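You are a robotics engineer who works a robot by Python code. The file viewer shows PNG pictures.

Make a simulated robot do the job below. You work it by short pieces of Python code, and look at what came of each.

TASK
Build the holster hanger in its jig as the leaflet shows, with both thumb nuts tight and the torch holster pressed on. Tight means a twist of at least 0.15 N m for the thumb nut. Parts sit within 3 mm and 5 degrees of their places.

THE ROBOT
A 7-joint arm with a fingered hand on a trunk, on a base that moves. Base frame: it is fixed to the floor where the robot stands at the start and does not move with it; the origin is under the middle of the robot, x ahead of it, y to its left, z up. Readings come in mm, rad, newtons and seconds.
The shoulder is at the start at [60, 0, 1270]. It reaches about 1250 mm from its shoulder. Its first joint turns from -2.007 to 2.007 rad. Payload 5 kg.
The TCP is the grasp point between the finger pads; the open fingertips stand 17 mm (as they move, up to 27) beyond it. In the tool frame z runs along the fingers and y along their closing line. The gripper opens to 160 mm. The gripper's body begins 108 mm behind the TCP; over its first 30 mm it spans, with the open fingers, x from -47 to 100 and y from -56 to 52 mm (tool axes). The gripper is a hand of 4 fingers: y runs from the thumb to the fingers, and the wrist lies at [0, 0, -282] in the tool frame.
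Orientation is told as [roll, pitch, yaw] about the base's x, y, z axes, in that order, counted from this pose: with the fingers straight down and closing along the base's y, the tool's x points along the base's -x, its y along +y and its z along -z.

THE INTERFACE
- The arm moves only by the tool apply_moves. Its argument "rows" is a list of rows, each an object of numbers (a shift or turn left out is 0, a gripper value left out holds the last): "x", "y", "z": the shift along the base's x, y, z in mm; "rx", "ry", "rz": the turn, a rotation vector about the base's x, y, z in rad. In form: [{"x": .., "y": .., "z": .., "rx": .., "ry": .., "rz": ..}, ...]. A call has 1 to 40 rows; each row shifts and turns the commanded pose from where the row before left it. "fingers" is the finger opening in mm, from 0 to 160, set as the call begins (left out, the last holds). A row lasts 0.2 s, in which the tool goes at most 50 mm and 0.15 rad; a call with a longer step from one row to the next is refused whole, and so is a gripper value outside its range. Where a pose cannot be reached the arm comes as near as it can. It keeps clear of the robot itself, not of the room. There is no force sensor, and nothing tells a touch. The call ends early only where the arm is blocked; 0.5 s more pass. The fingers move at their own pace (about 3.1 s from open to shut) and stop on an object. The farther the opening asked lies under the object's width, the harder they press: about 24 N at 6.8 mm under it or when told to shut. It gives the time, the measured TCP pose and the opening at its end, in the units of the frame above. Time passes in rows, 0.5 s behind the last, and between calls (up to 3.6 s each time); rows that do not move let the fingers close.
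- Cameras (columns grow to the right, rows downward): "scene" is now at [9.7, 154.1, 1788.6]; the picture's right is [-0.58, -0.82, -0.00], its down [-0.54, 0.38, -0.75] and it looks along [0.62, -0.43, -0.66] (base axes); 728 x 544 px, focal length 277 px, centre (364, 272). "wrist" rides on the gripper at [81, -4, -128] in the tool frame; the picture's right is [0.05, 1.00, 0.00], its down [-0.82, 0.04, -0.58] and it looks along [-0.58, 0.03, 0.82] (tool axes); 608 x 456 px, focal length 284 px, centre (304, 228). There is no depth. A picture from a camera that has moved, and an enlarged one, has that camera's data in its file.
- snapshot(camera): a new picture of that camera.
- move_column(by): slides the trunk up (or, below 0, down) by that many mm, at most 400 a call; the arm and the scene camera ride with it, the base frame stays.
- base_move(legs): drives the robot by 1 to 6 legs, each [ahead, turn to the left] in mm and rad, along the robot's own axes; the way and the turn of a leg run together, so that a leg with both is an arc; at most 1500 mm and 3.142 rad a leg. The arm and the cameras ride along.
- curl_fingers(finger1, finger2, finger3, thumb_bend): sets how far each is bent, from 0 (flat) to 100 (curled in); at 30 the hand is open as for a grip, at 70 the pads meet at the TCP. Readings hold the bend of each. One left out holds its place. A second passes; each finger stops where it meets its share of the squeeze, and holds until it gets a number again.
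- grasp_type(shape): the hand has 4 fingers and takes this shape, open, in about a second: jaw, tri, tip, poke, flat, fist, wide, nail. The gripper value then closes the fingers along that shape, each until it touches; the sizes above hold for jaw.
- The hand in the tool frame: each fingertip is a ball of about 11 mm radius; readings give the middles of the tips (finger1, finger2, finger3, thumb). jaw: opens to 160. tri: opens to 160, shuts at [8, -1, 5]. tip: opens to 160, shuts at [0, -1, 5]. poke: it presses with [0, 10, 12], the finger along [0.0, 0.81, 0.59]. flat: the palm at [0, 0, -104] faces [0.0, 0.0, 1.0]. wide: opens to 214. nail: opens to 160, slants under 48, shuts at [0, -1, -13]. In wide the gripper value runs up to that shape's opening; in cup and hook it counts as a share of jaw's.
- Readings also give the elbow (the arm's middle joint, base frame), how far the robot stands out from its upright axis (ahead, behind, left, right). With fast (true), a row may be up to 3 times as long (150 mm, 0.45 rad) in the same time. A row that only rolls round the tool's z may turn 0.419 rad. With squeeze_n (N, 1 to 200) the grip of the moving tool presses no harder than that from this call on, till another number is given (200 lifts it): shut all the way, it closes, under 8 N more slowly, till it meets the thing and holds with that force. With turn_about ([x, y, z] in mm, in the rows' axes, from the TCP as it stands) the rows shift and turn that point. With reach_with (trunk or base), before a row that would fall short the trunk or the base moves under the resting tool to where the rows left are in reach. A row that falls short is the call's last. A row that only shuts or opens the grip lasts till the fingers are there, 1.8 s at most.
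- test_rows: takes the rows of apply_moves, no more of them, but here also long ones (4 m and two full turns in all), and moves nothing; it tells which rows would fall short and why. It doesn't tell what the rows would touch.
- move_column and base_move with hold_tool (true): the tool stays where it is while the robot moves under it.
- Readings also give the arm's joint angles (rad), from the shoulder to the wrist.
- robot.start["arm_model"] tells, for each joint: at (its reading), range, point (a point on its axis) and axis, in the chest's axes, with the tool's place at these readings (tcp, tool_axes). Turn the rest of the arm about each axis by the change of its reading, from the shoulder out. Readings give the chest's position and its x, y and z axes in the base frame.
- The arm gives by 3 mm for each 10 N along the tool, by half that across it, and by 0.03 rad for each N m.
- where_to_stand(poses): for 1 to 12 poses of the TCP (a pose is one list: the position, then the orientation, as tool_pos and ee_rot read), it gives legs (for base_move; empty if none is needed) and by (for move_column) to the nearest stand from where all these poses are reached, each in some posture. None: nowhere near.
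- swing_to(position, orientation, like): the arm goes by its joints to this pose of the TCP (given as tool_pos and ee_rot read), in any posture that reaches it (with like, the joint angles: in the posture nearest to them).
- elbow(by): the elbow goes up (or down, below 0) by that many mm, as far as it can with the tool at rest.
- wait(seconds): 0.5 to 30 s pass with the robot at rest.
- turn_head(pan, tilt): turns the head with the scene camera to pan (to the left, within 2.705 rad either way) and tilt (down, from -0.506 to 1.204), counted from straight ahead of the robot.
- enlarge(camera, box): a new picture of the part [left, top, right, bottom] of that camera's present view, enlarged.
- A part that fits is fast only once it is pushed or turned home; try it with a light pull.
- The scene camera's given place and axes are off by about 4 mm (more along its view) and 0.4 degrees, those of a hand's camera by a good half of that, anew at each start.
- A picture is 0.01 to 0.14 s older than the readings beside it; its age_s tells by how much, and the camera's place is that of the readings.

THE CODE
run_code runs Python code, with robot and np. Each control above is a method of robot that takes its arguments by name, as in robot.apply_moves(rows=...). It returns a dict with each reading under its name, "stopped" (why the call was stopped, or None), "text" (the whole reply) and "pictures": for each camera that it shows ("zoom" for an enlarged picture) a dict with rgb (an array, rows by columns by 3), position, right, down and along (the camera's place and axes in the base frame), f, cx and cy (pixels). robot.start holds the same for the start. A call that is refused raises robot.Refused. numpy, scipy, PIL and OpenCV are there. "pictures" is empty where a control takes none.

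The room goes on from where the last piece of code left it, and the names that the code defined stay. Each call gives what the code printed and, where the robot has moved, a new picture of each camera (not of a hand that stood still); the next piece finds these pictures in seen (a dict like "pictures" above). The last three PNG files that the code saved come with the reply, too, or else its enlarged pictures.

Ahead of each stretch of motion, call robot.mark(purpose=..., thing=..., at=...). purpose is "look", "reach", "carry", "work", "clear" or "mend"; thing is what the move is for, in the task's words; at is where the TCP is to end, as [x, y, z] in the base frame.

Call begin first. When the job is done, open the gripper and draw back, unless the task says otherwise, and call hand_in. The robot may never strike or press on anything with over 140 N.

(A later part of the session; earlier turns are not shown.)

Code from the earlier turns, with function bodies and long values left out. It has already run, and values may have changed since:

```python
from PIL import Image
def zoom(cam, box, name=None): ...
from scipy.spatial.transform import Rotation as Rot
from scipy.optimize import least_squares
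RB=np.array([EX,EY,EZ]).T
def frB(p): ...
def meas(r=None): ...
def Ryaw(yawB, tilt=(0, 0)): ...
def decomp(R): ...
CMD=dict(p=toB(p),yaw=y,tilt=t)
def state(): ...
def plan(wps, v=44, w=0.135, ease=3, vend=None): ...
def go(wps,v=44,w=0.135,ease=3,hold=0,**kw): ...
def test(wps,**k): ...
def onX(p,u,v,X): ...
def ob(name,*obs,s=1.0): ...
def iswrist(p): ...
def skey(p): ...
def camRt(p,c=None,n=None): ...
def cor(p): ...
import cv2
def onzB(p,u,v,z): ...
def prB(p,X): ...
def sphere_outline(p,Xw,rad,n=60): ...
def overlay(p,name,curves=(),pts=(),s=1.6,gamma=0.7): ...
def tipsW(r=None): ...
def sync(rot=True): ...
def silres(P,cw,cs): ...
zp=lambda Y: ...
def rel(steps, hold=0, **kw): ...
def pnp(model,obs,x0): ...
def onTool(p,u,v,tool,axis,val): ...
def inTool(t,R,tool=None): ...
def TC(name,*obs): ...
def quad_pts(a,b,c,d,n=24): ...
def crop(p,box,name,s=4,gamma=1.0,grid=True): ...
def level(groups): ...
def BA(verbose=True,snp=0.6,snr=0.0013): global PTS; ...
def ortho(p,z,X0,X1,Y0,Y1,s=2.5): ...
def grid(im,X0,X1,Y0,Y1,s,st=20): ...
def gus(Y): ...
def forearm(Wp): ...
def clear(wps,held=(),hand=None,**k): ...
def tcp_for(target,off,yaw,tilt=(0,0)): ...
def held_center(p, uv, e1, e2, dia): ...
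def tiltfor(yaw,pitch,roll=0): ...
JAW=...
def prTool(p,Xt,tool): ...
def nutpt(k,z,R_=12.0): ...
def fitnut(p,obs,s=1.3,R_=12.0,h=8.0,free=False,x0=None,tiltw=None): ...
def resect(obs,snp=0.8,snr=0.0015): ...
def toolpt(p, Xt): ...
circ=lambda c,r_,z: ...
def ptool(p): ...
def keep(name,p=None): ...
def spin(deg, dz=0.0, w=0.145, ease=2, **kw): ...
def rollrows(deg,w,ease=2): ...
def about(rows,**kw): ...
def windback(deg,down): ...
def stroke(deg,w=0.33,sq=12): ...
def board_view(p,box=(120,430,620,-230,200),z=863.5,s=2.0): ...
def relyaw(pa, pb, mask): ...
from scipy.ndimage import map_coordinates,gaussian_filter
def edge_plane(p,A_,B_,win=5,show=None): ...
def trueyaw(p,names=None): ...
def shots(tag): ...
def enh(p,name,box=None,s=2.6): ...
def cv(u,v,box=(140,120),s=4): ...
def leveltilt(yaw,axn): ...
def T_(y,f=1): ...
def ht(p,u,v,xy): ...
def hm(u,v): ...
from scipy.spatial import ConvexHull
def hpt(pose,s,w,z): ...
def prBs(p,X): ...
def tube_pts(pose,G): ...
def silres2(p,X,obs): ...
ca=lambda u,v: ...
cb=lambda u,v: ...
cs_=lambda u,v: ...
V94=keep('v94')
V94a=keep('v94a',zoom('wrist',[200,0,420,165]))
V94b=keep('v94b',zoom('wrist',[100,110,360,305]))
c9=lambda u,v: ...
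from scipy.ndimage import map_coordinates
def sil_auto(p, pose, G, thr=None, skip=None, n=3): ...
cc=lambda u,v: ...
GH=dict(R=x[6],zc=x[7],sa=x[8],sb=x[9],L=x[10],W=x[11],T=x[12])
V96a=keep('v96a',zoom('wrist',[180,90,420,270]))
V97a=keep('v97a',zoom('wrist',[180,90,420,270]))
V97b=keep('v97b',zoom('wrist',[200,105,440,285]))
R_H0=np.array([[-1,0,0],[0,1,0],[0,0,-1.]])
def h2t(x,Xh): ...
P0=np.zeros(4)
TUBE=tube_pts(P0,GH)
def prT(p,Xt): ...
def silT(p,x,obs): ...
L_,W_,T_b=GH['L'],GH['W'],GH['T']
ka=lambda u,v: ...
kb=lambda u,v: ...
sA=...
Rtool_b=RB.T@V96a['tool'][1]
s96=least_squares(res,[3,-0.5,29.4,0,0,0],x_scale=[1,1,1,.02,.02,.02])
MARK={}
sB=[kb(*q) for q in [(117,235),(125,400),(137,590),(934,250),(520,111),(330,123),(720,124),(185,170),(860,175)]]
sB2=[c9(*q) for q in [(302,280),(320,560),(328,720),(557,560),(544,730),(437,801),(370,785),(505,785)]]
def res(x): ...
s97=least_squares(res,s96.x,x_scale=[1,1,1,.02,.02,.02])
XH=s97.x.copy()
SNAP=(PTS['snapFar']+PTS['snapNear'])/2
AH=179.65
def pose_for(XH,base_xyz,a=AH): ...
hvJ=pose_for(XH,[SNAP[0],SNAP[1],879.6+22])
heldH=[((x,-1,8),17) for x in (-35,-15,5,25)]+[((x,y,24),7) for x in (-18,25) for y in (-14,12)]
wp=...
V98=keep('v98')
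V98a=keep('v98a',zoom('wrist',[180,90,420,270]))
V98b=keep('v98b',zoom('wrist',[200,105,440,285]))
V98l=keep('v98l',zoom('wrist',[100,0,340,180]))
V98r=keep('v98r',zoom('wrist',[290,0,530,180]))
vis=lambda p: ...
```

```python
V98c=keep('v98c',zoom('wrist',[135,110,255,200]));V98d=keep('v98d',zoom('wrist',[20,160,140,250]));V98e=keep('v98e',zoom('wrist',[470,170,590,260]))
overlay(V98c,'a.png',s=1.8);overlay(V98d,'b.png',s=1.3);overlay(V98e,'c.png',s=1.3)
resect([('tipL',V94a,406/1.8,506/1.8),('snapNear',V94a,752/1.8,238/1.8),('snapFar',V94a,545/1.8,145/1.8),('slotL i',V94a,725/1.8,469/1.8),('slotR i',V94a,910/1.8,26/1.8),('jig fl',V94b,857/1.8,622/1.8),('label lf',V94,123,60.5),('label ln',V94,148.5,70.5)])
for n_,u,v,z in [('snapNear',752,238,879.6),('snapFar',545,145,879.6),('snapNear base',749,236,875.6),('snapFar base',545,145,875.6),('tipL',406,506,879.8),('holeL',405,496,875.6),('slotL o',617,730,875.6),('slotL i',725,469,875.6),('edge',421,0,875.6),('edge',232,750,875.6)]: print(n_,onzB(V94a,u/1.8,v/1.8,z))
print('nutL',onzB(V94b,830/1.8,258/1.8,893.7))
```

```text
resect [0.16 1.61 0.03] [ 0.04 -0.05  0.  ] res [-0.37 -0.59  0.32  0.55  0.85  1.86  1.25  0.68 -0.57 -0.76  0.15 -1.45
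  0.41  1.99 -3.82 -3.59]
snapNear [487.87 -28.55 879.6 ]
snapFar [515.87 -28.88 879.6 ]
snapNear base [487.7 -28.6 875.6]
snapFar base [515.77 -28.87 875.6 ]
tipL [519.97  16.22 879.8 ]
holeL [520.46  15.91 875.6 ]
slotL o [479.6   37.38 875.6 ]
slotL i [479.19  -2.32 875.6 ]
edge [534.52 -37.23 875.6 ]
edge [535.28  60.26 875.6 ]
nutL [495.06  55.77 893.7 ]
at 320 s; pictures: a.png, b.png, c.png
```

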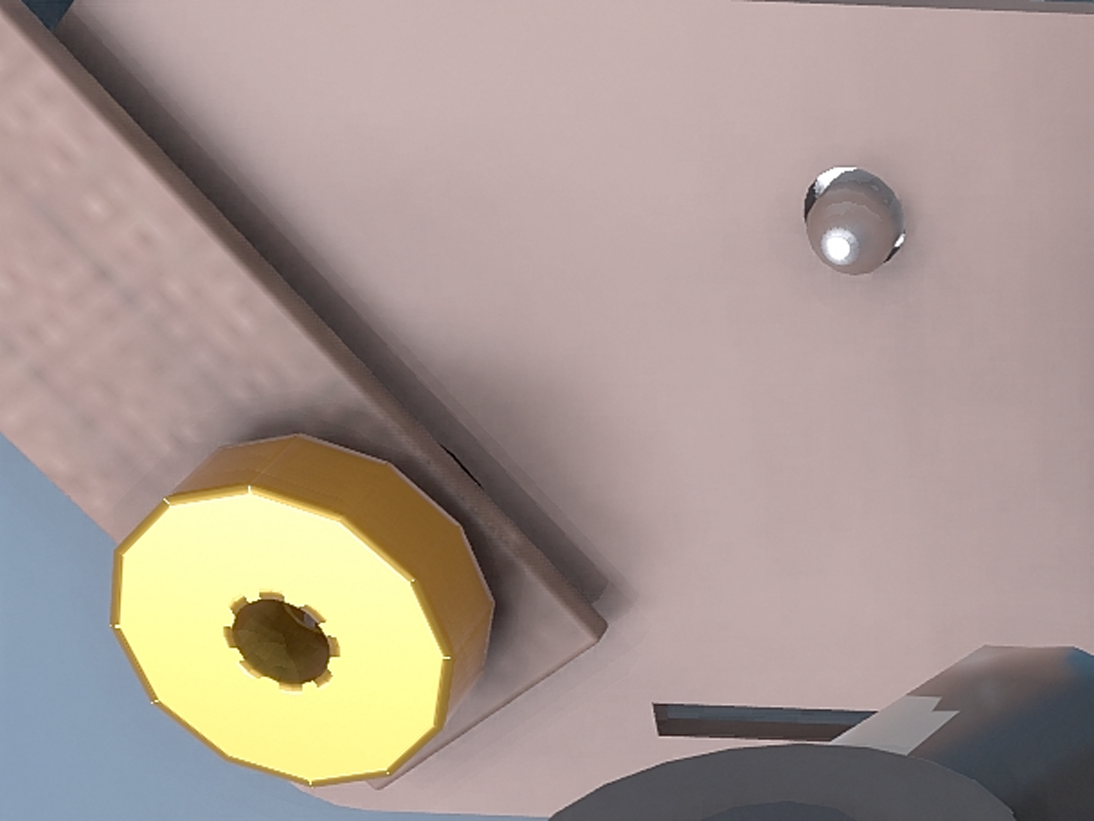

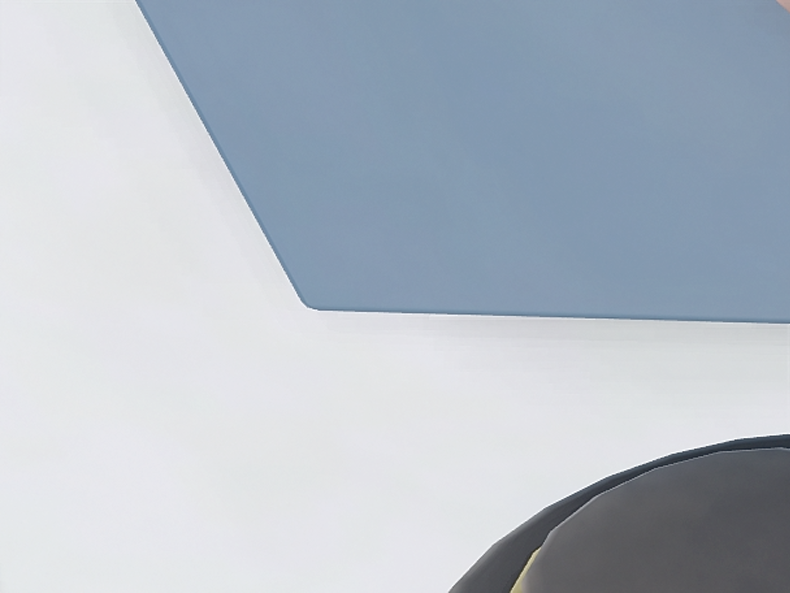

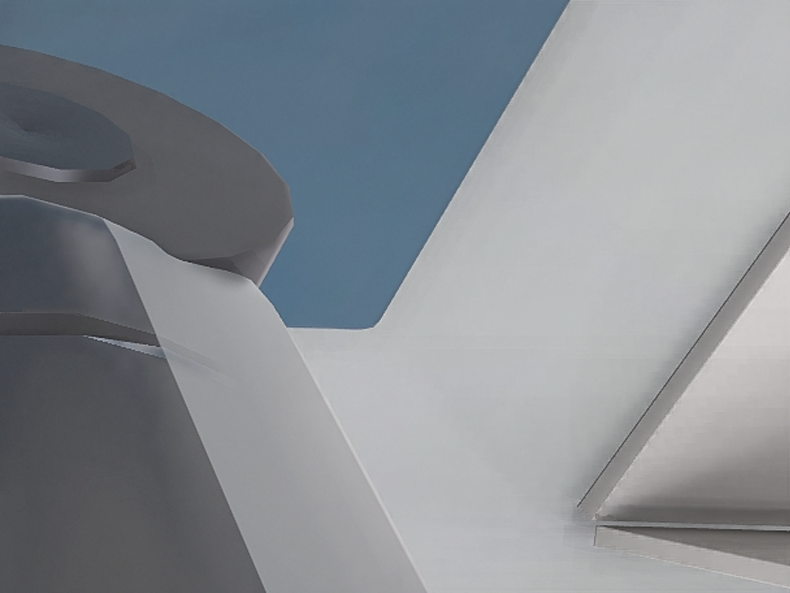

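```python
PTS['snapNear']=np.array([487.8,-28.57,879.6]);PTS['snapFar']=np.array([515.8,-28.85,879.6])
PTS['holeL']=np.array([520.46,15.95,875.6]);PTS['slotL o']=np.array([479.6,37.4,875.6]);PTS['nutL']=np.array([494.9,56.2,893.7])
PTS['holeR']=np.array([519.75,-74.05,875.6])
resect([('tipL',V98c,837/1.8,247/1.8),('holeL',V98c,855/1.8,217/1.8),('slotL o',V98c,656/1.8,720/1.8),('nutL',V98c,281/1.8,641/1.8),('jig fl',V98d,306/1.3,309/1.3),('jig fr',V98e,376/1.3,329/1.3),('holeR',V98r,355/1.8,634/1.8)])
print('edge',onzB(V98l,230/1.8,490/1.8,875.6),onzB(V98r,700/1.8,541/1.8,875.6),onzB(V98l,1000/1.8,520/1.8,875.6))
# in-hand pose again
enh(V98a,'a.png',(190,70,410,190),5)
def inworld(p,XH):
    o=toolpt(p,h2t(XH,[0,0,0])[0]);e=toolpt(p,h2t(XH,[100,0,0])[0])-o;n=toolpt(p,h2t(XH,[0,100,0])[0])-o
    print('base centre',o,'dir %.2f'%(np.degrees(np.arctan2(e[1],e[0]))%360),'closed end up %.2f deg, +w side up %.2f deg'%(np.degrees(e[2]/100),np.degrees(n[2]/100)));return o,e,n
o_,e_,n_=inworld(V98b,XH);SNAP=(PTS['snapFar']+PTS['snapNear'])/2;print('snap centre',SNAP,'tcp',toolpt(V98b,[0,0,0]))
```

```text
resect [-1.09 -0.85  0.71] [ 0.05  0.01 -0.11] res [ 1.01 -1.95  0.09  0.28 -0.7   0.96 -1.85  2.11  1.44 -0.35 -0.54 -0.23
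  0.19 -0.9 ]
edge [535.35  62.   875.6 ] [ 533.61 -118.82  875.6 ] [534.27 -41.74 875.6 ]
base centre [500.67 -29.4  902.31] dir 180.14 closed end up 0.39 deg, +w side up 0.00 deg
snap centre [501.8  -28.71 879.6 ] tcp [497.51 -31.03 930.81]
at 320 s; pictures: a.png
```

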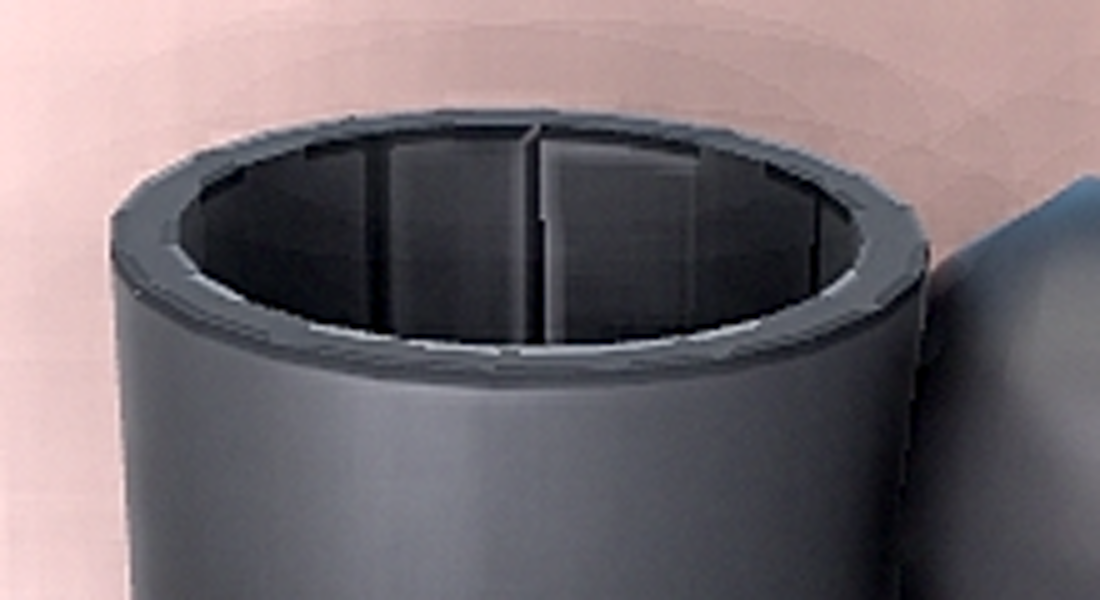

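```python
t_=CMD['p']+[1.13,0.6,-25.2]
robot.mark(purpose='carry',thing='torch holster onto the snap studs',at=list(frB(t_)))
r=rel([(0.4,0.2,-4,-0.3),(0.5,0.3,-7,-0.3),(0.23,0.1,-6,-0.1),(0,0,-3.7),(0,0,-2.5),(0,0,-2)])
def views(tag):
    D=dict(full=keep(tag),b=keep(tag+'b',zoom('wrist',[200,105,440,285])),a=keep(tag+'a',zoom('wrist',[180,90,420,270])),c=keep(tag+'c',zoom('wrist',[110,120,250,225])),d=keep(tag+'d',zoom('wrist',[0,170,120,260])),e=keep(tag+'e',zoom('wrist',[490,180,608,269])))
    im=[cv2.resize((255*(D[k]['rgb']/255.)**0.7).astype(np.uint8),None,fx=1.25,fy=1.25,interpolation=cv2.INTER_CUBIC) for k in 'bcde']
    Image.fromarray(np.vstack([np.hstack(im[:2]),np.hstack(im[2:])])).save('a.png');return D
D99=views('v99')
for k in 'bcde': print(k,{n_:np.round(prB(D99[k],PTS[n_])*1.25) for n_ in vis(D99[k])})
```

```text
meas [499.92 -29.34 906.8 ] yaw -182.66 tilt [0.64 0.26] | cmd [499.5  -29.6  904.89] -182.64 [0.95 0.28] | grip 26.8 stop None t 321.6
 q [-1.112, 0.813, -0.658, 2.271, 1.25, 0.503, 0.974] tips [[29.8, 20.6, 6.9], [-0.7, 21.4, 6.3], [-29.6, 23.3, 6.6], [-0.1, -26.1, 4.0]] bend [65.0, 64.0, 64.0, 63.0] chest z 1270.1
b {'slotL i': array([184., 339.]), 'slotR i': array([432., 343.]), 'slotR o': array([621., 346.]), 'snapFar': array([308., 182.]), 'snapNear': array([308., 314.]), 'studR': array([753., 313.]), 'tipL': array([ 57., 158.]), 'tipR': array([558., 163.]), 'holeL': array([ 64., 147.]), 'holeR': array([555., 155.])}
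c {'studL': array([247., 432.]), 'tipL': array([587., 189.]), 'holeL': array([598., 171.]), 'slotL o': array([479., 492.]), 'nutL': array([221., 460.])}
d {'jig fl': array([311., 382.])}
e {'jig fr': array([391., 360.])}
at 322 s; pictures: scene, wrist, a.png
```

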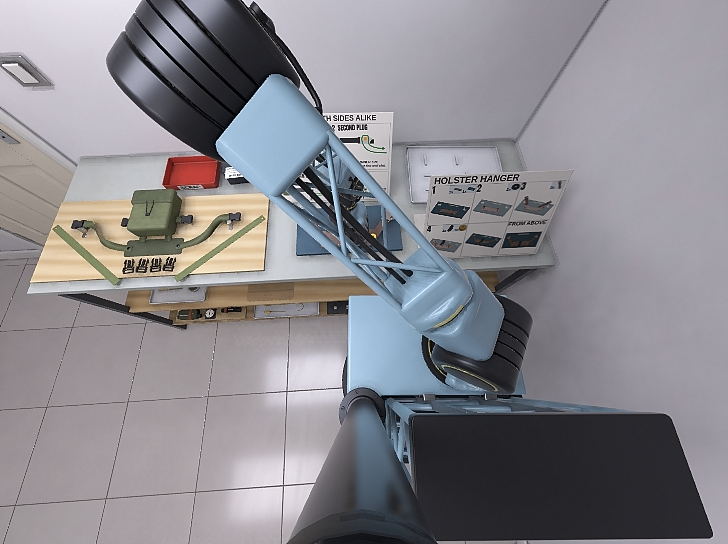

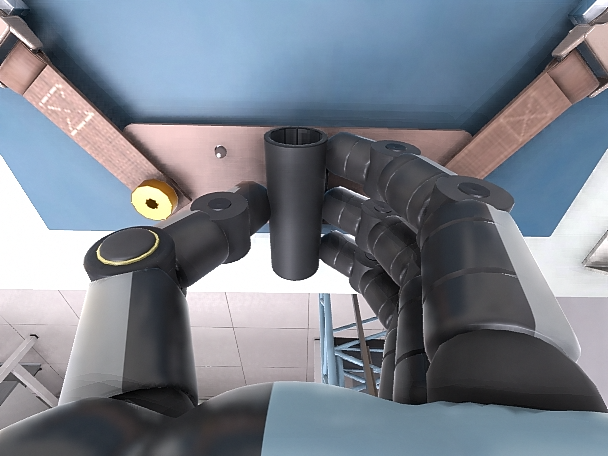

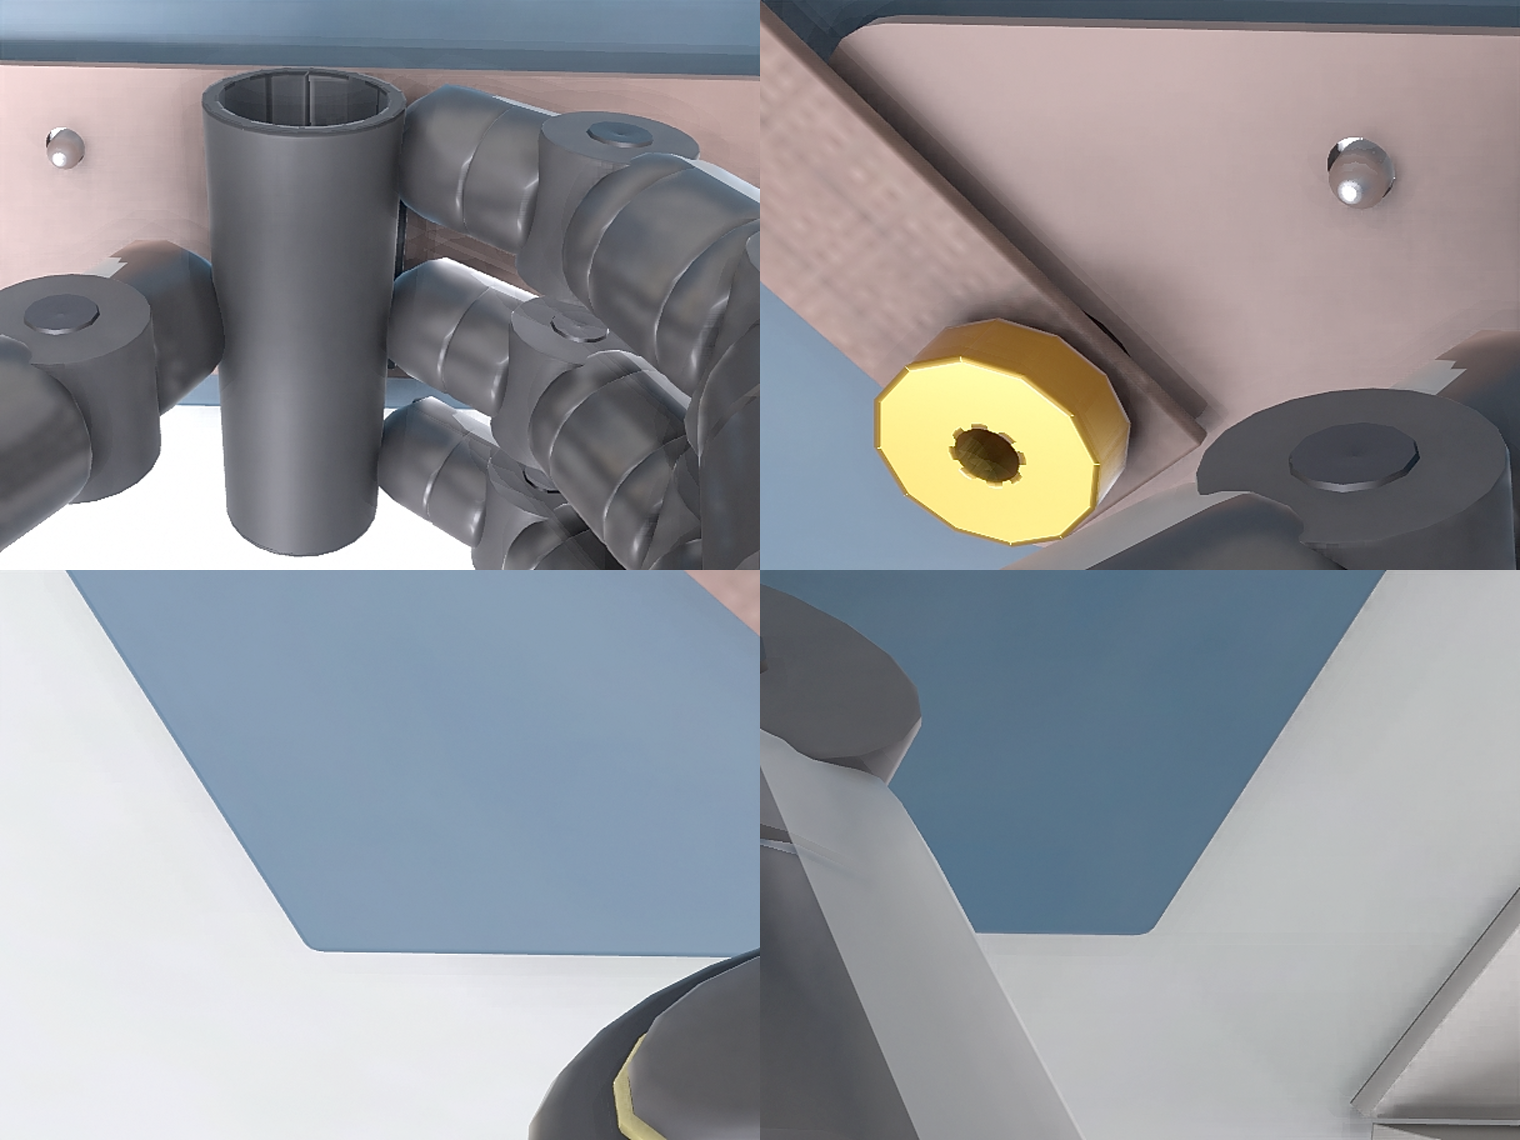

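```python
XH2=XH.copy();XH2[1]-=0.05;XH2[3]-=np.radians(0.3)
def regD(D,tip,hole,nut,fl,fr):
    resect([('tipL',D['c'],(tip[0]-760)/1.25,tip[1]/1.25),('holeL',D['c'],(hole[0]-760)/1.25,hole[1]/1.25),('nutL',D['c'],(nut[0]-760)/1.25,nut[1]/1.25),('jig fl',D['d'],fl[0]/1.25,(fl[1]-570)/1.25),('jig fr',D['e'],(fr[0]-760)/1.25,(fr[1]-570)/1.25)])
    print('tcp',toolpt(D['b'],[0,0,0]),'cmd',CMD['p']);return inworld(D['b'],XH2)
regD(D99,(1349,191),(1361,171),(987,455),(309,950),(1151,934))
print('edge',onzB(D99['c'],(900-760)/1.25,22/1.25,875.6),onzB(D99['b'],750/1.25,79/1.25,875.6),SNAP)
```

```text
resect [-0.45 -0.04 -0.03] [ 0.02  0.06 -0.11] res [ 0.68 -1.56  0.16 -0.18 -2.71  3.3   1.26 -0.07 -0.16 -0.3 ]
tcp [498.77 -30.08 906.28] cmd [499.5  -29.6  904.89]
base centre [502.17 -28.5  877.8 ] dir 179.19 closed end up -0.03 deg, +w side up 0.40 deg
edge [535.51  60.28 875.6 ] [ 534.01 -105.5   875.6 ] [501.8  -28.71 879.6 ]
at 322 s; pictures: none, as the robot has not moved
```

```python
robot.mark(purpose='work',thing='press the torch holster on',at=list(frB(CMD['p']+[0,0,-2.2])))
r=rel([(-0.2,-0.1,-1.5),(0,0,-2),(0,0,-2),(0,0,-2),(0,0,-1.5)])
D100=views('v100')
```

```text
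meas [498.37 -29.84 901.8 ] yaw -182.60 tilt [0.98 0.13] | cmd [499.3  -29.7  895.89] -182.64 [0.95 0.28] | grip 27.1 stop None t 322.9
 q [-1.105, 0.822, -0.649, 2.271, 1.278, 0.497, 0.949] tips [[29.8, 20.6, 6.9], [-0.7, 21.4, 6.3], [-29.6, 23.3, 6.6], [-0.1, -25.4, 3.0]] bend [65.0, 64.0, 64.0, 63.0] chest z 1271.0
at 323 s; pictures: scene, wrist, a.png
```

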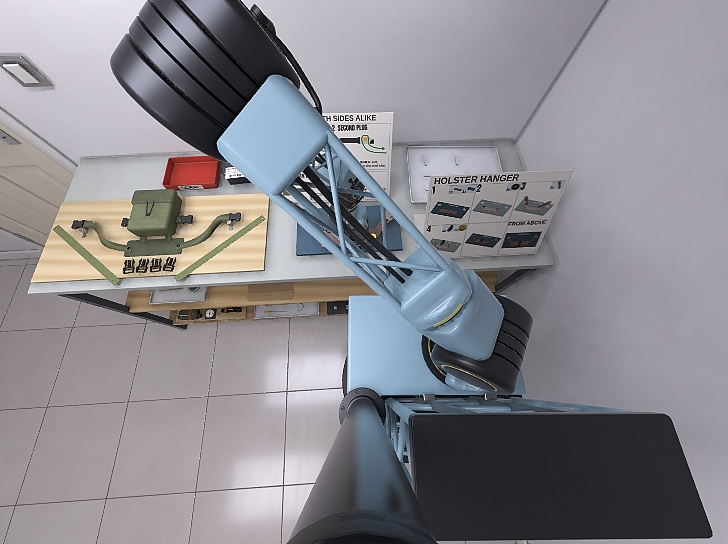

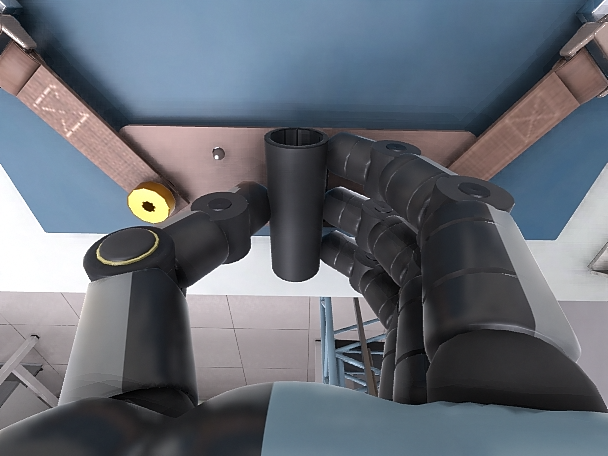

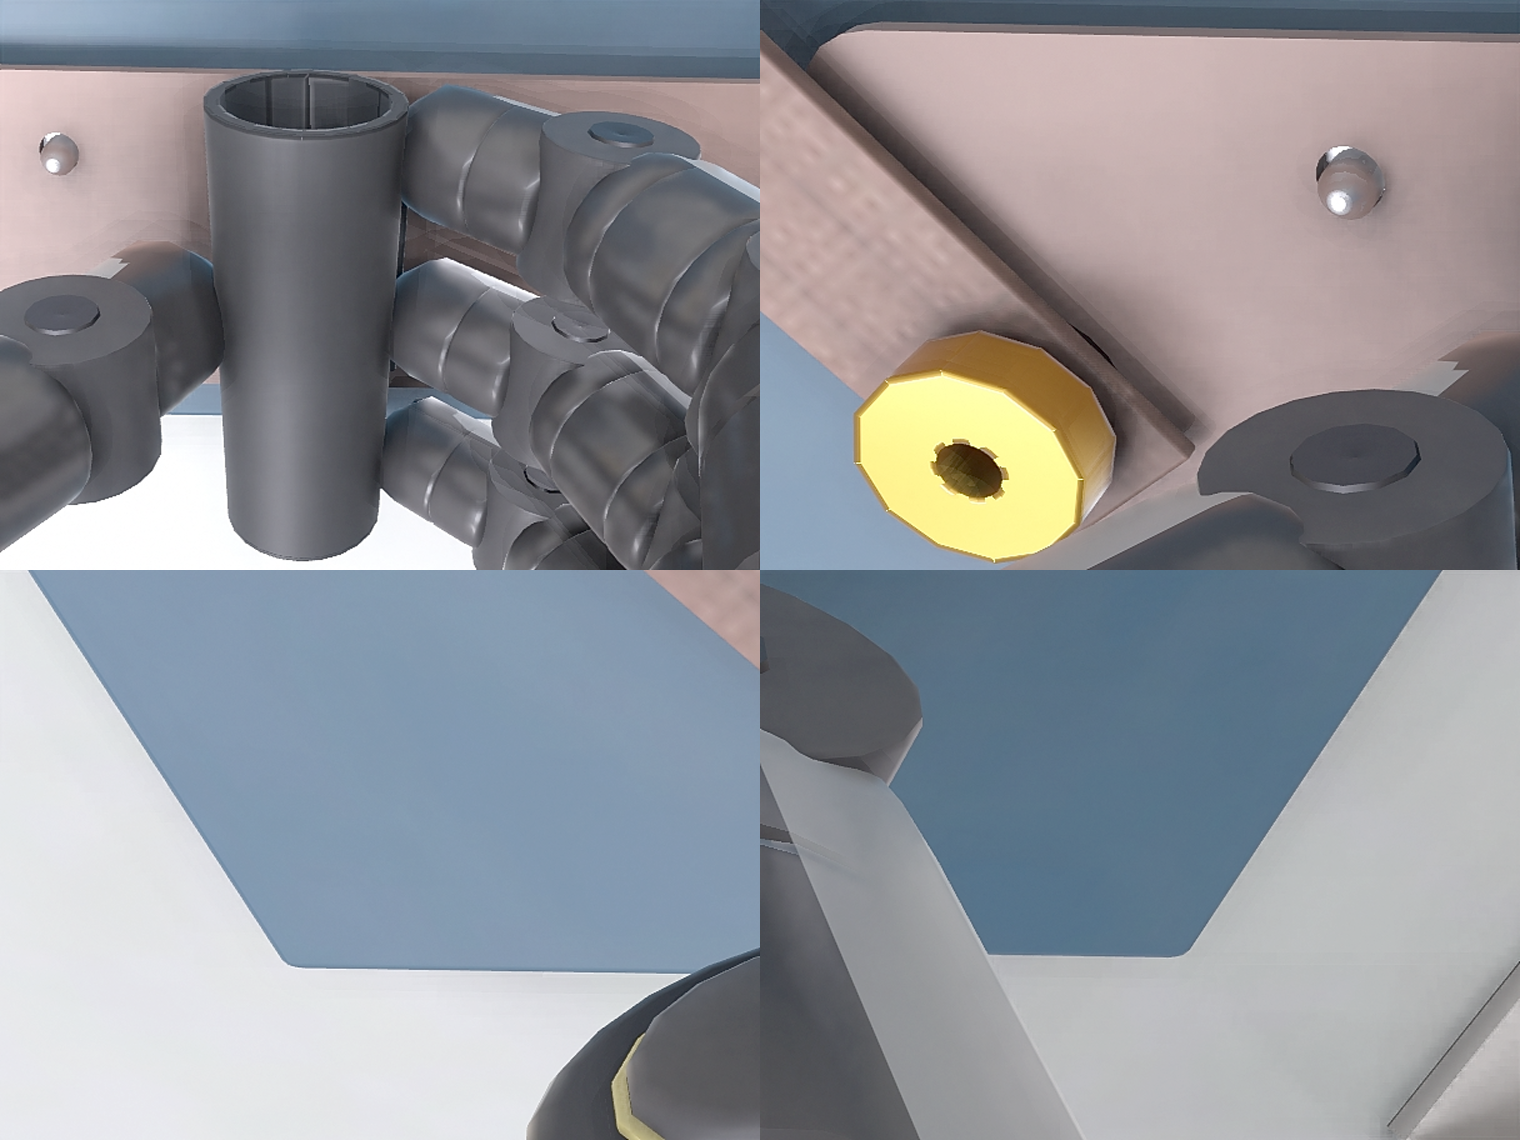

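```python
XH2[2]-=0.7   # tube rose a little in the grip (first guess)
regD(D100,(1338,201),(1351,180),(968,470),(286,967),(1187,956))
def fit_in_hand(p,x0,skip=None):
    x=x0.copy()
    for it in range(2):
        q=prT(p,h2t(x,TUBE));h=ConvexHull(q);V=q[h.vertices];g=gaussian_filter(p['rgb'].astype(float).mean(2),0.6);out=[]
        for a_,b_ in zip(V,np.roll(V,-1,0)):
            L=np.linalg.norm(b_-a_);m=max(1,int(L/6));nrm=np.array([(b_-a_)[1],-(b_-a_)[0]])/L
            for t in (np.arange(m)+0.5)/m:
                c=a_+t*(b_-a_)
                if skip and skip(c): continue
                s=np.arange(-5,5.01,0.25);v=map_coordinates(g,[c[1]+s*nrm[1]-0.5,c[0]+s*nrm[0]-0.5],order=1);d=np.gradient(v);i=d.argmax()
                if d[i]>3 and 2<i<len(s)-3: w=d[i-2:i+3];out.append(c+nrm*(s[i-2:i+3]*w).sum()/w.sum())
        out=np.array(out)
        s_=least_squares(lambda y:np.r_[silT(p,y,out),(y[3]-x0[3])/0.002],x,x_scale=[1,1,1,.02,.02,.02],loss='soft_l1',f_scale=0.4);x=s_.x
    print(len(out),x[:3],np.degrees(x[3:]),'rms %.2f'%np.sqrt((s_.fun**2).mean()));return x
skp=lambda c:(c[0]>245 and 80<c[1]<400) or (c[0]<245 and 190<c[1]<295)
for nm_,p in [('hover',V98b),('touch',D99['b']),('press',D100['b'])]:
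    xx=fit_in_hand(p,XH,skp);print(nm_);inworld(p,xx)
```

```text
resect [-0.18  0.99  1.09] [-0.    0.02 -0.26] res [ 0.98 -1.6   0.17  0.17 -2.26  3.67  0.94 -0.01 -0.35 -0.61]
tcp [498.18 -30.08 902.  ] cmd [499.3  -29.7  895.89]
base centre [501.68 -28.42 874.23] dir 179.11 closed end up -0.21 deg, +w side up 0.20 deg
82 [ 3.35 -1.6  28.61] [-0.95  0.23 -1.61] rms 0.27
hover
base centre [500.56 -29.04 902.2 ] dir 180.15 closed end up 0.47 deg, +w side up -0.00 deg
65 [ 3.29 -1.63 28.62] [-0.95  0.38 -1.6 ] rms 0.62
touch
base centre [502.01 -28.17 877.68] dir 179.20 closed end up -0.12 deg, +w side up 0.10 deg
68 [ 2.95 -1.3  27.89] [-0.95 -0.03 -1.64] rms 0.67
press
base centre [501.15 -28.4  874.14] dir 179.17 closed end up 0.12 deg, +w side up -0.10 deg
at 323 s; pictures: none, as the robot has not moved
```

```python
r=rel([(0,0,-1.5),(0,0,-2),(0,0,-1.5)])
D101=views('v101')
x101=fit_in_hand(D101['b'],xx,skp)
```

```text
meas [499.35 -29.63 901.3 ] yaw -182.66 tilt [1.1  0.12] | cmd [499.3  -29.7  890.89] -182.64 [0.95 0.28] | grip 28.6 stop None t 323.8
 q [-1.098, 0.822, -0.642, 2.269, 1.285, 0.494, 0.941] tips [[29.8, 20.6, 6.9], [-0.7, 21.4, 6.3], [-30.1, 23.4, 5.0], [0.1, -25.4, 2.4]] bend [65.0, 64.0, 64.0, 63.0] chest z 1271.0
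69 [ 2.79 -1.12 26.64] [-0.95 -0.24 -1.67] rms 0.61
at 324 s; pictures: scene, wrist, a.png
```

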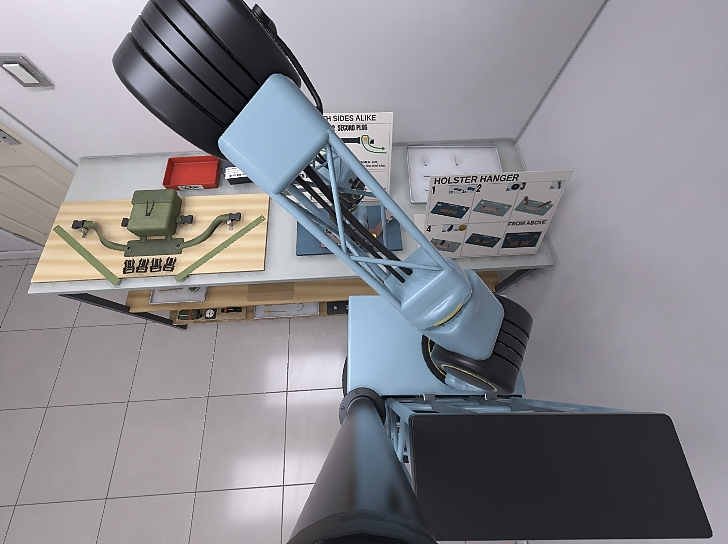

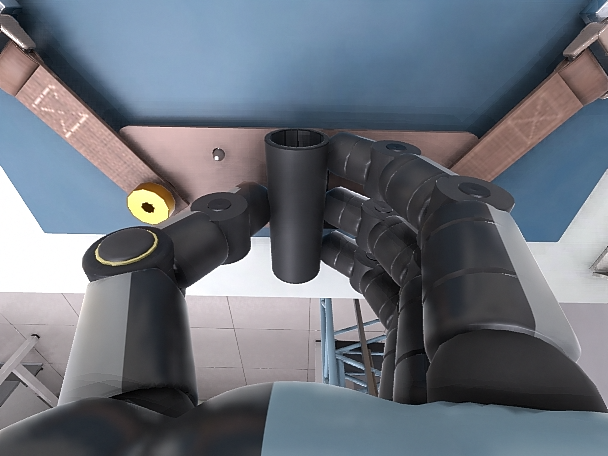

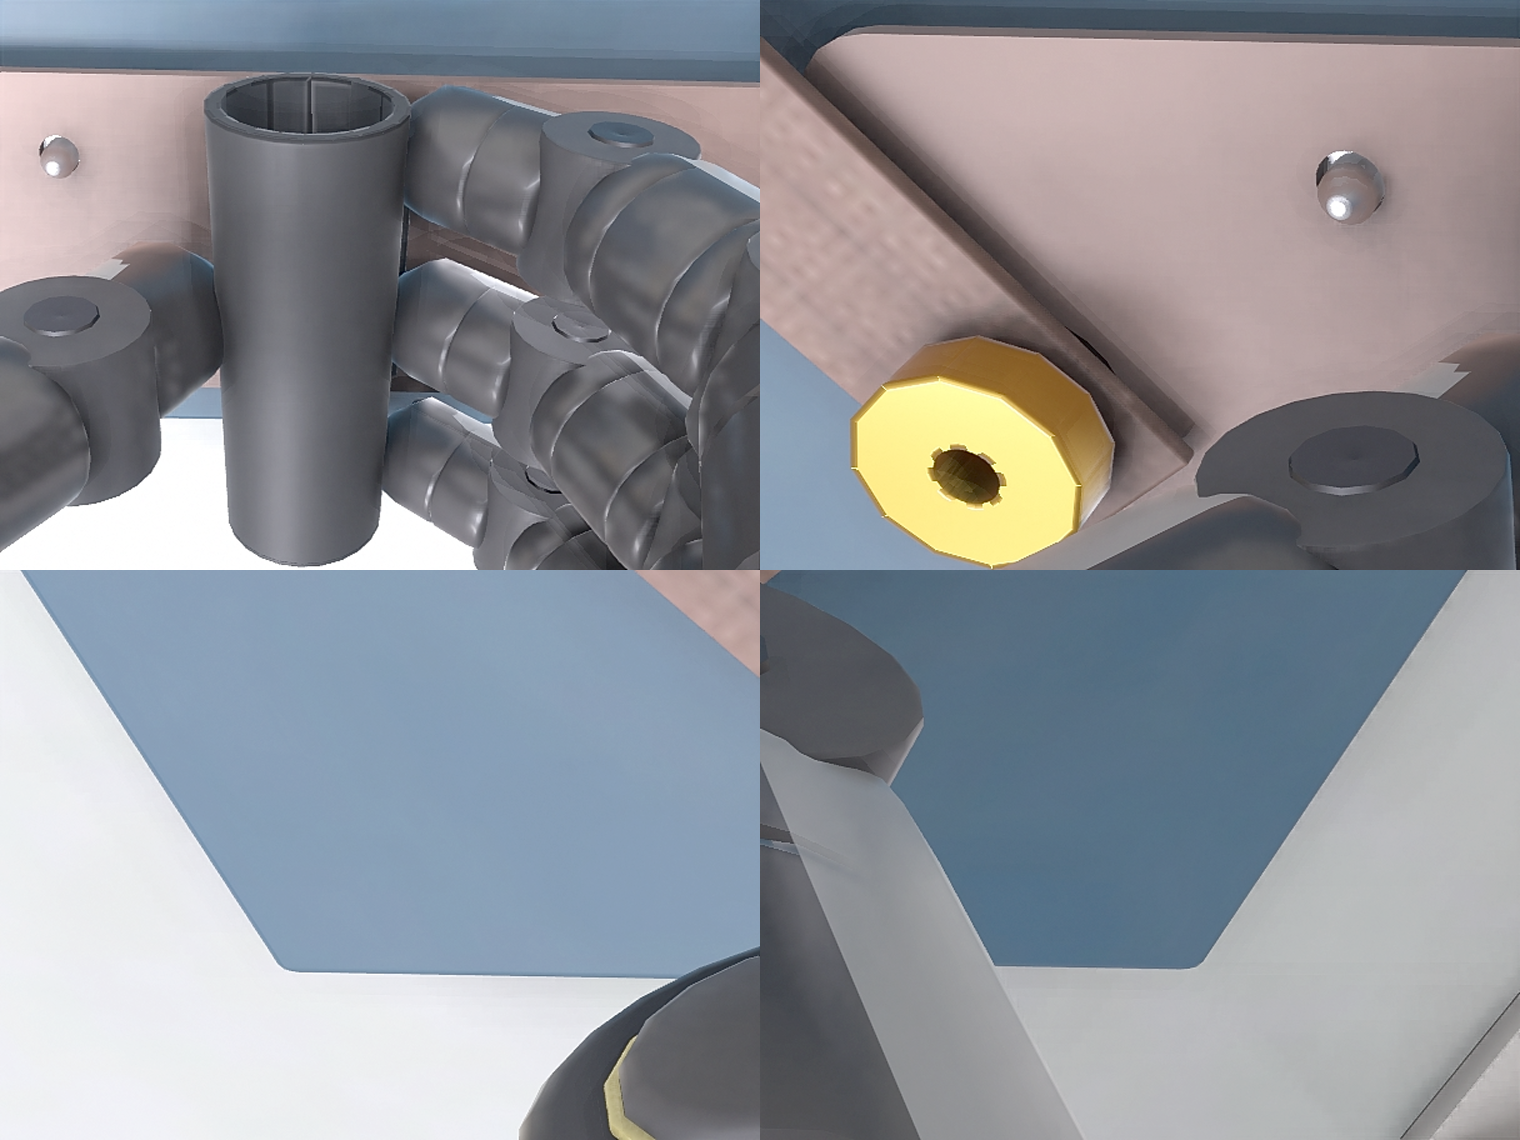

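```python
XH2=x101.copy()
regD(D101,(1337,207),(1350,185),(966,476),(283,971),(1200,968))
```

```text
resect [-0.19  0.31 -0.06] [ 0.02  0.01 -0.16] res [ 1.01 -1.87  0.35  0.41 -3.2   4.04  0.75 -0.3  -0.2  -0.69]
tcp [498.25 -29.92 900.49] cmd [499.3  -29.7  890.89]
base centre [501.   -28.35 873.87] dir 179.24 closed end up 0.43 deg, +w side up -0.28 deg
at 324 s; pictures: none, as the robot has not moved
```

```python
robot.mark(purpose='work',thing='light pull to try the torch holster',at=list(frB([499.3,-29.7,904.0])))
r=rel([(0,0,3),(0,0,4),(0,0,3),(0,0,2),(0,0,1.1)])
D102=views('v102')
x102=fit_in_hand(D102['b'],x101,skp)
```

```text
meas [500.37 -29.55 905.  ] yaw -182.49 tilt [1.04 0.24] | cmd [499.3  -29.7  903.99] -182.64 [0.95 0.28] | grip 28.2 stop None t 325.1
 q [-1.107, 0.813, -0.649, 2.272, 1.265, 0.497, 0.958] tips [[29.1, 21.7, 6.0], [-0.4, 23.7, 5.8], [-29.4, 23.7, 6.3], [0.1, -25.4, 2.4]] bend [64.0, 64.0, 64.0, 63.0] chest z 1270.3
67 [ 3.23 -0.61 27.09] [-0.95  0.74 -1.62] rms 0.57
at 325 s; pictures: scene, wrist, a.png
```

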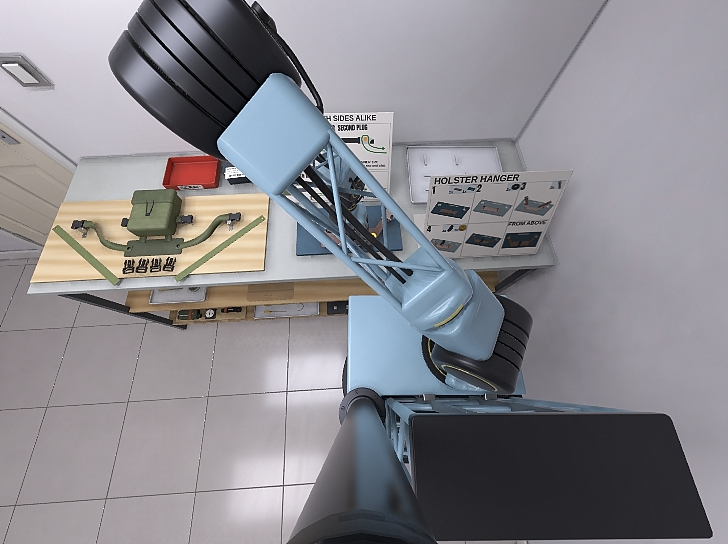

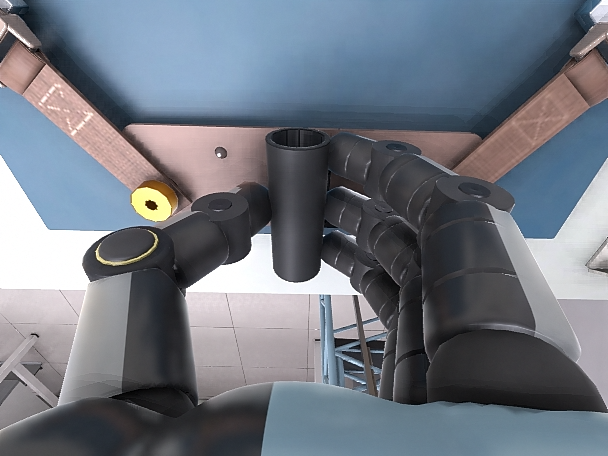

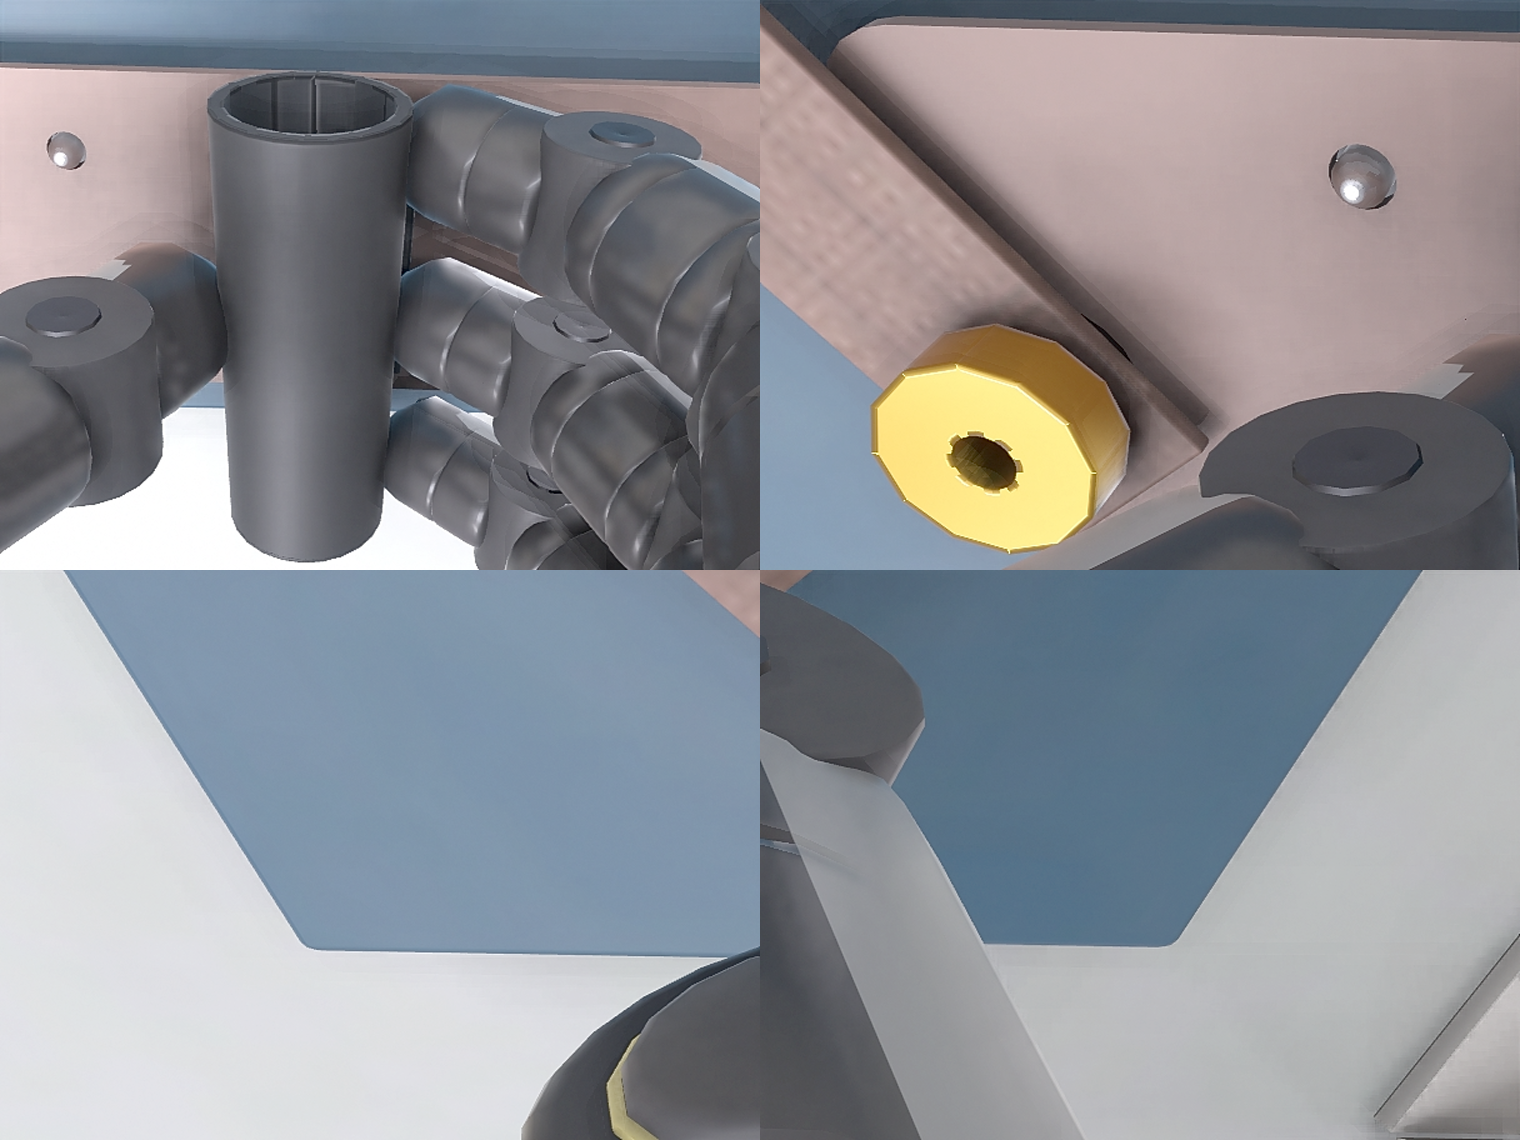

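```python
D=D102
resect([('tipL',D['c'],(1351-760)/1.25,192/1.25),('jig fl',D['d'],306/1.25,(949-570)/1.25),('jig fr',D['e'],(1176-760)/1.25,(946-570)/1.25)])
print('tcp',toolpt(D['b'],[0,0,0]));inworld(D['b'],x102)
def edge_pts(p,us,v0):
    g=p['rgb'].astype(float);d=g[...,0]-g[...,2];out=[]
    for u in us:
        col=gaussian_filter(d[:,u-2:u+3].mean(1),0.7);a=max(0,v0-14);gr=np.gradient(col)[a:v0+14];i=gr.argmax();w=gr[i-1:i+2]
        out.append((u+0.5,a+(np.arange(i-1,i+2)*w).sum()/w.sum()+0.5))
    return out
for nm_,DD in [('touch',D99),('press',D101),('pull',D102)]:
    p=DD['full'];print(nm_,[np.round(onzB(p,u,v,873.6)[:2],2) for u,v in edge_pts(p,[140,200,255,345,400,460],128)])
ims=[cv2.resize(DD['full']['rgb'][95:235,:],None,fx=2.4,fy=2.4,interpolation=cv2.INTER_CUBIC) for DD in (D99,D101,D102)]
Image.fromarray((255*(np.vstack(ims)/255.)**0.7).astype(np.uint8)).save('a.png')
```

```text
resect [-1.73 -0.31  0.  ] [-0.02 -0.05 -0.17] res [-0.28 -1.14  0.27  1.51 -0.25  0.03]
tcp [498.28 -29.57 904.22]
base centre [501.42 -28.56 877.14] dir 179.24 closed end up -0.47 deg, +w side up -0.16 deg
touch [array([535.31,  58.7 ]), array([535.1 ,  25.31]), array([534.81,  -5.28]), array([534.32, -55.38]), array([534.02, -86.02]), array([ 533.77, -119.46])]
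press [array([535.26,  56.4 ]), array([535.08,  23.88]), array([534.91,  -5.85]), array([534.85, -54.33]), array([534.21, -83.95]), array([ 534.03, -116.14])]
pull [array([535.26,  56.31]), array([534.52,  23.36]), array([534.25,  -6.96]), array([533.65, -56.56]), array([532.89, -86.97]), array([ 532.13, -120.22])]
at 325 s; pictures: a.png
```

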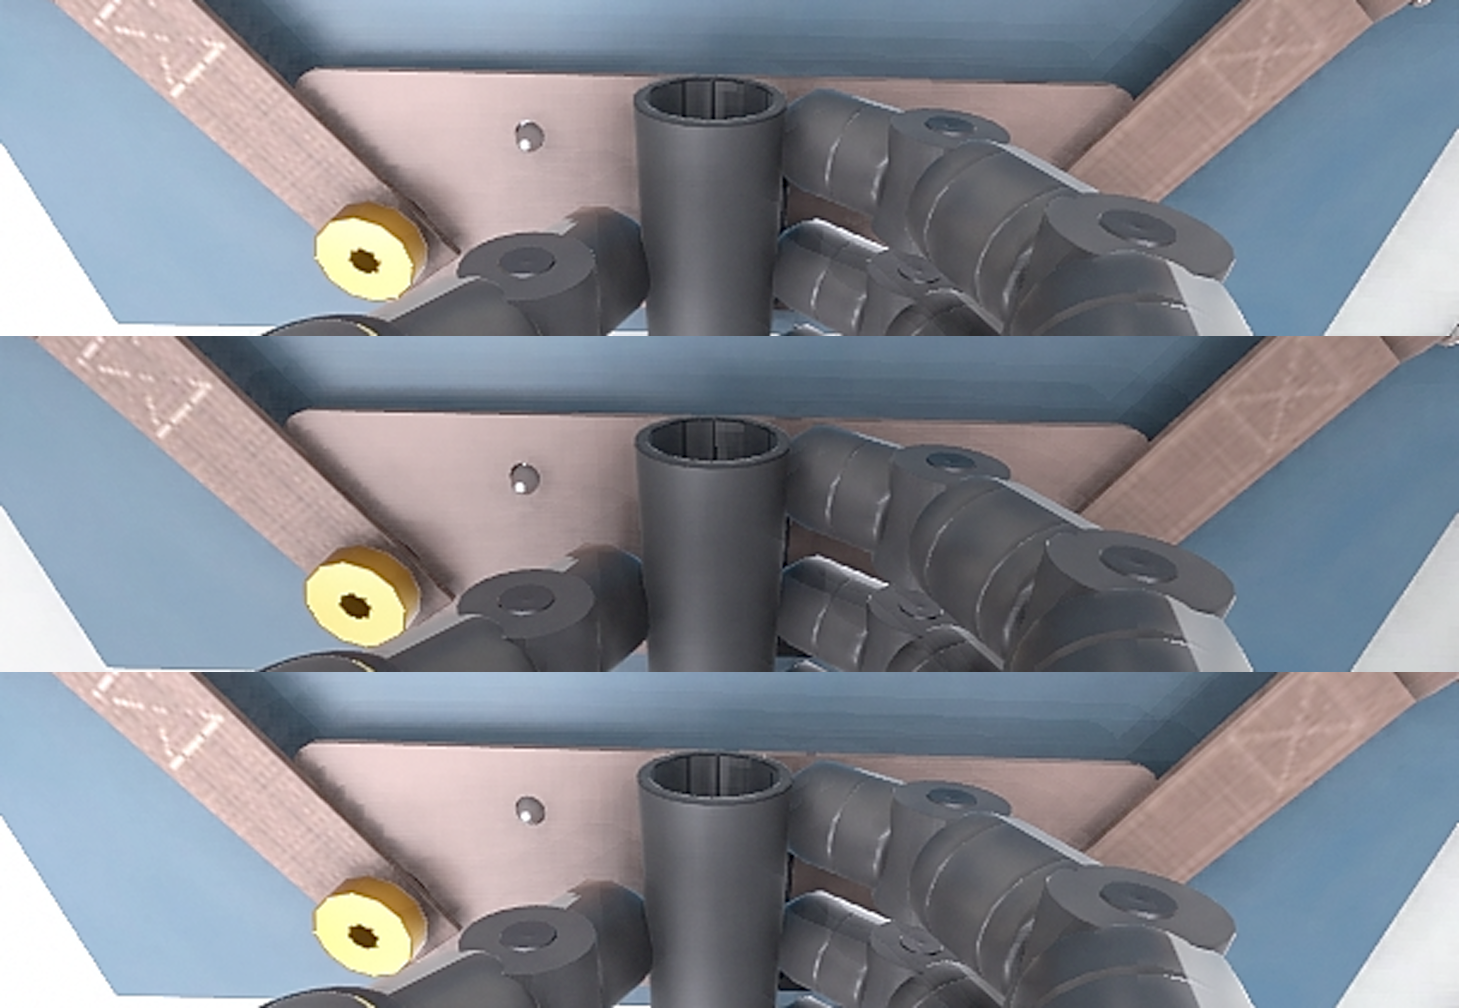

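```python
robot.mark(purpose='work',thing='seat the hanger on the jig again',at=list(frB([499.3,-29.7,900.5])))
r=rel([(0,0,-1.2),(0,0,-1.6),(0,0,-1.6),(0,0,-1.4),(0,0,-1.0)])
D103=views('v103')
x103=fit_in_hand(D103['b'],x102,skp)
```

```text
meas [498.99 -29.68 900.5 ] yaw -182.49 tilt [1.1 0.3] | cmd [499.3  -29.7  897.19] -182.64 [0.95 0.28] | grip 28.0 stop None t 326.3
 q [-1.101, 0.824, -0.648, 2.269, 1.283, 0.499, 0.942] tips [[29.1, 21.7, 6.0], [-0.4, 23.7, 5.8], [-29.4, 23.7, 6.3], [0.1, -25.4, 2.4]] bend [64.0, 64.0, 64.0, 63.0] chest z 1270.5
69 [ 2.65 -0.4  27.1 ] [-0.95 -0.38 -1.66] rms 0.68
at 326 s; pictures: scene, wrist, a.png
```

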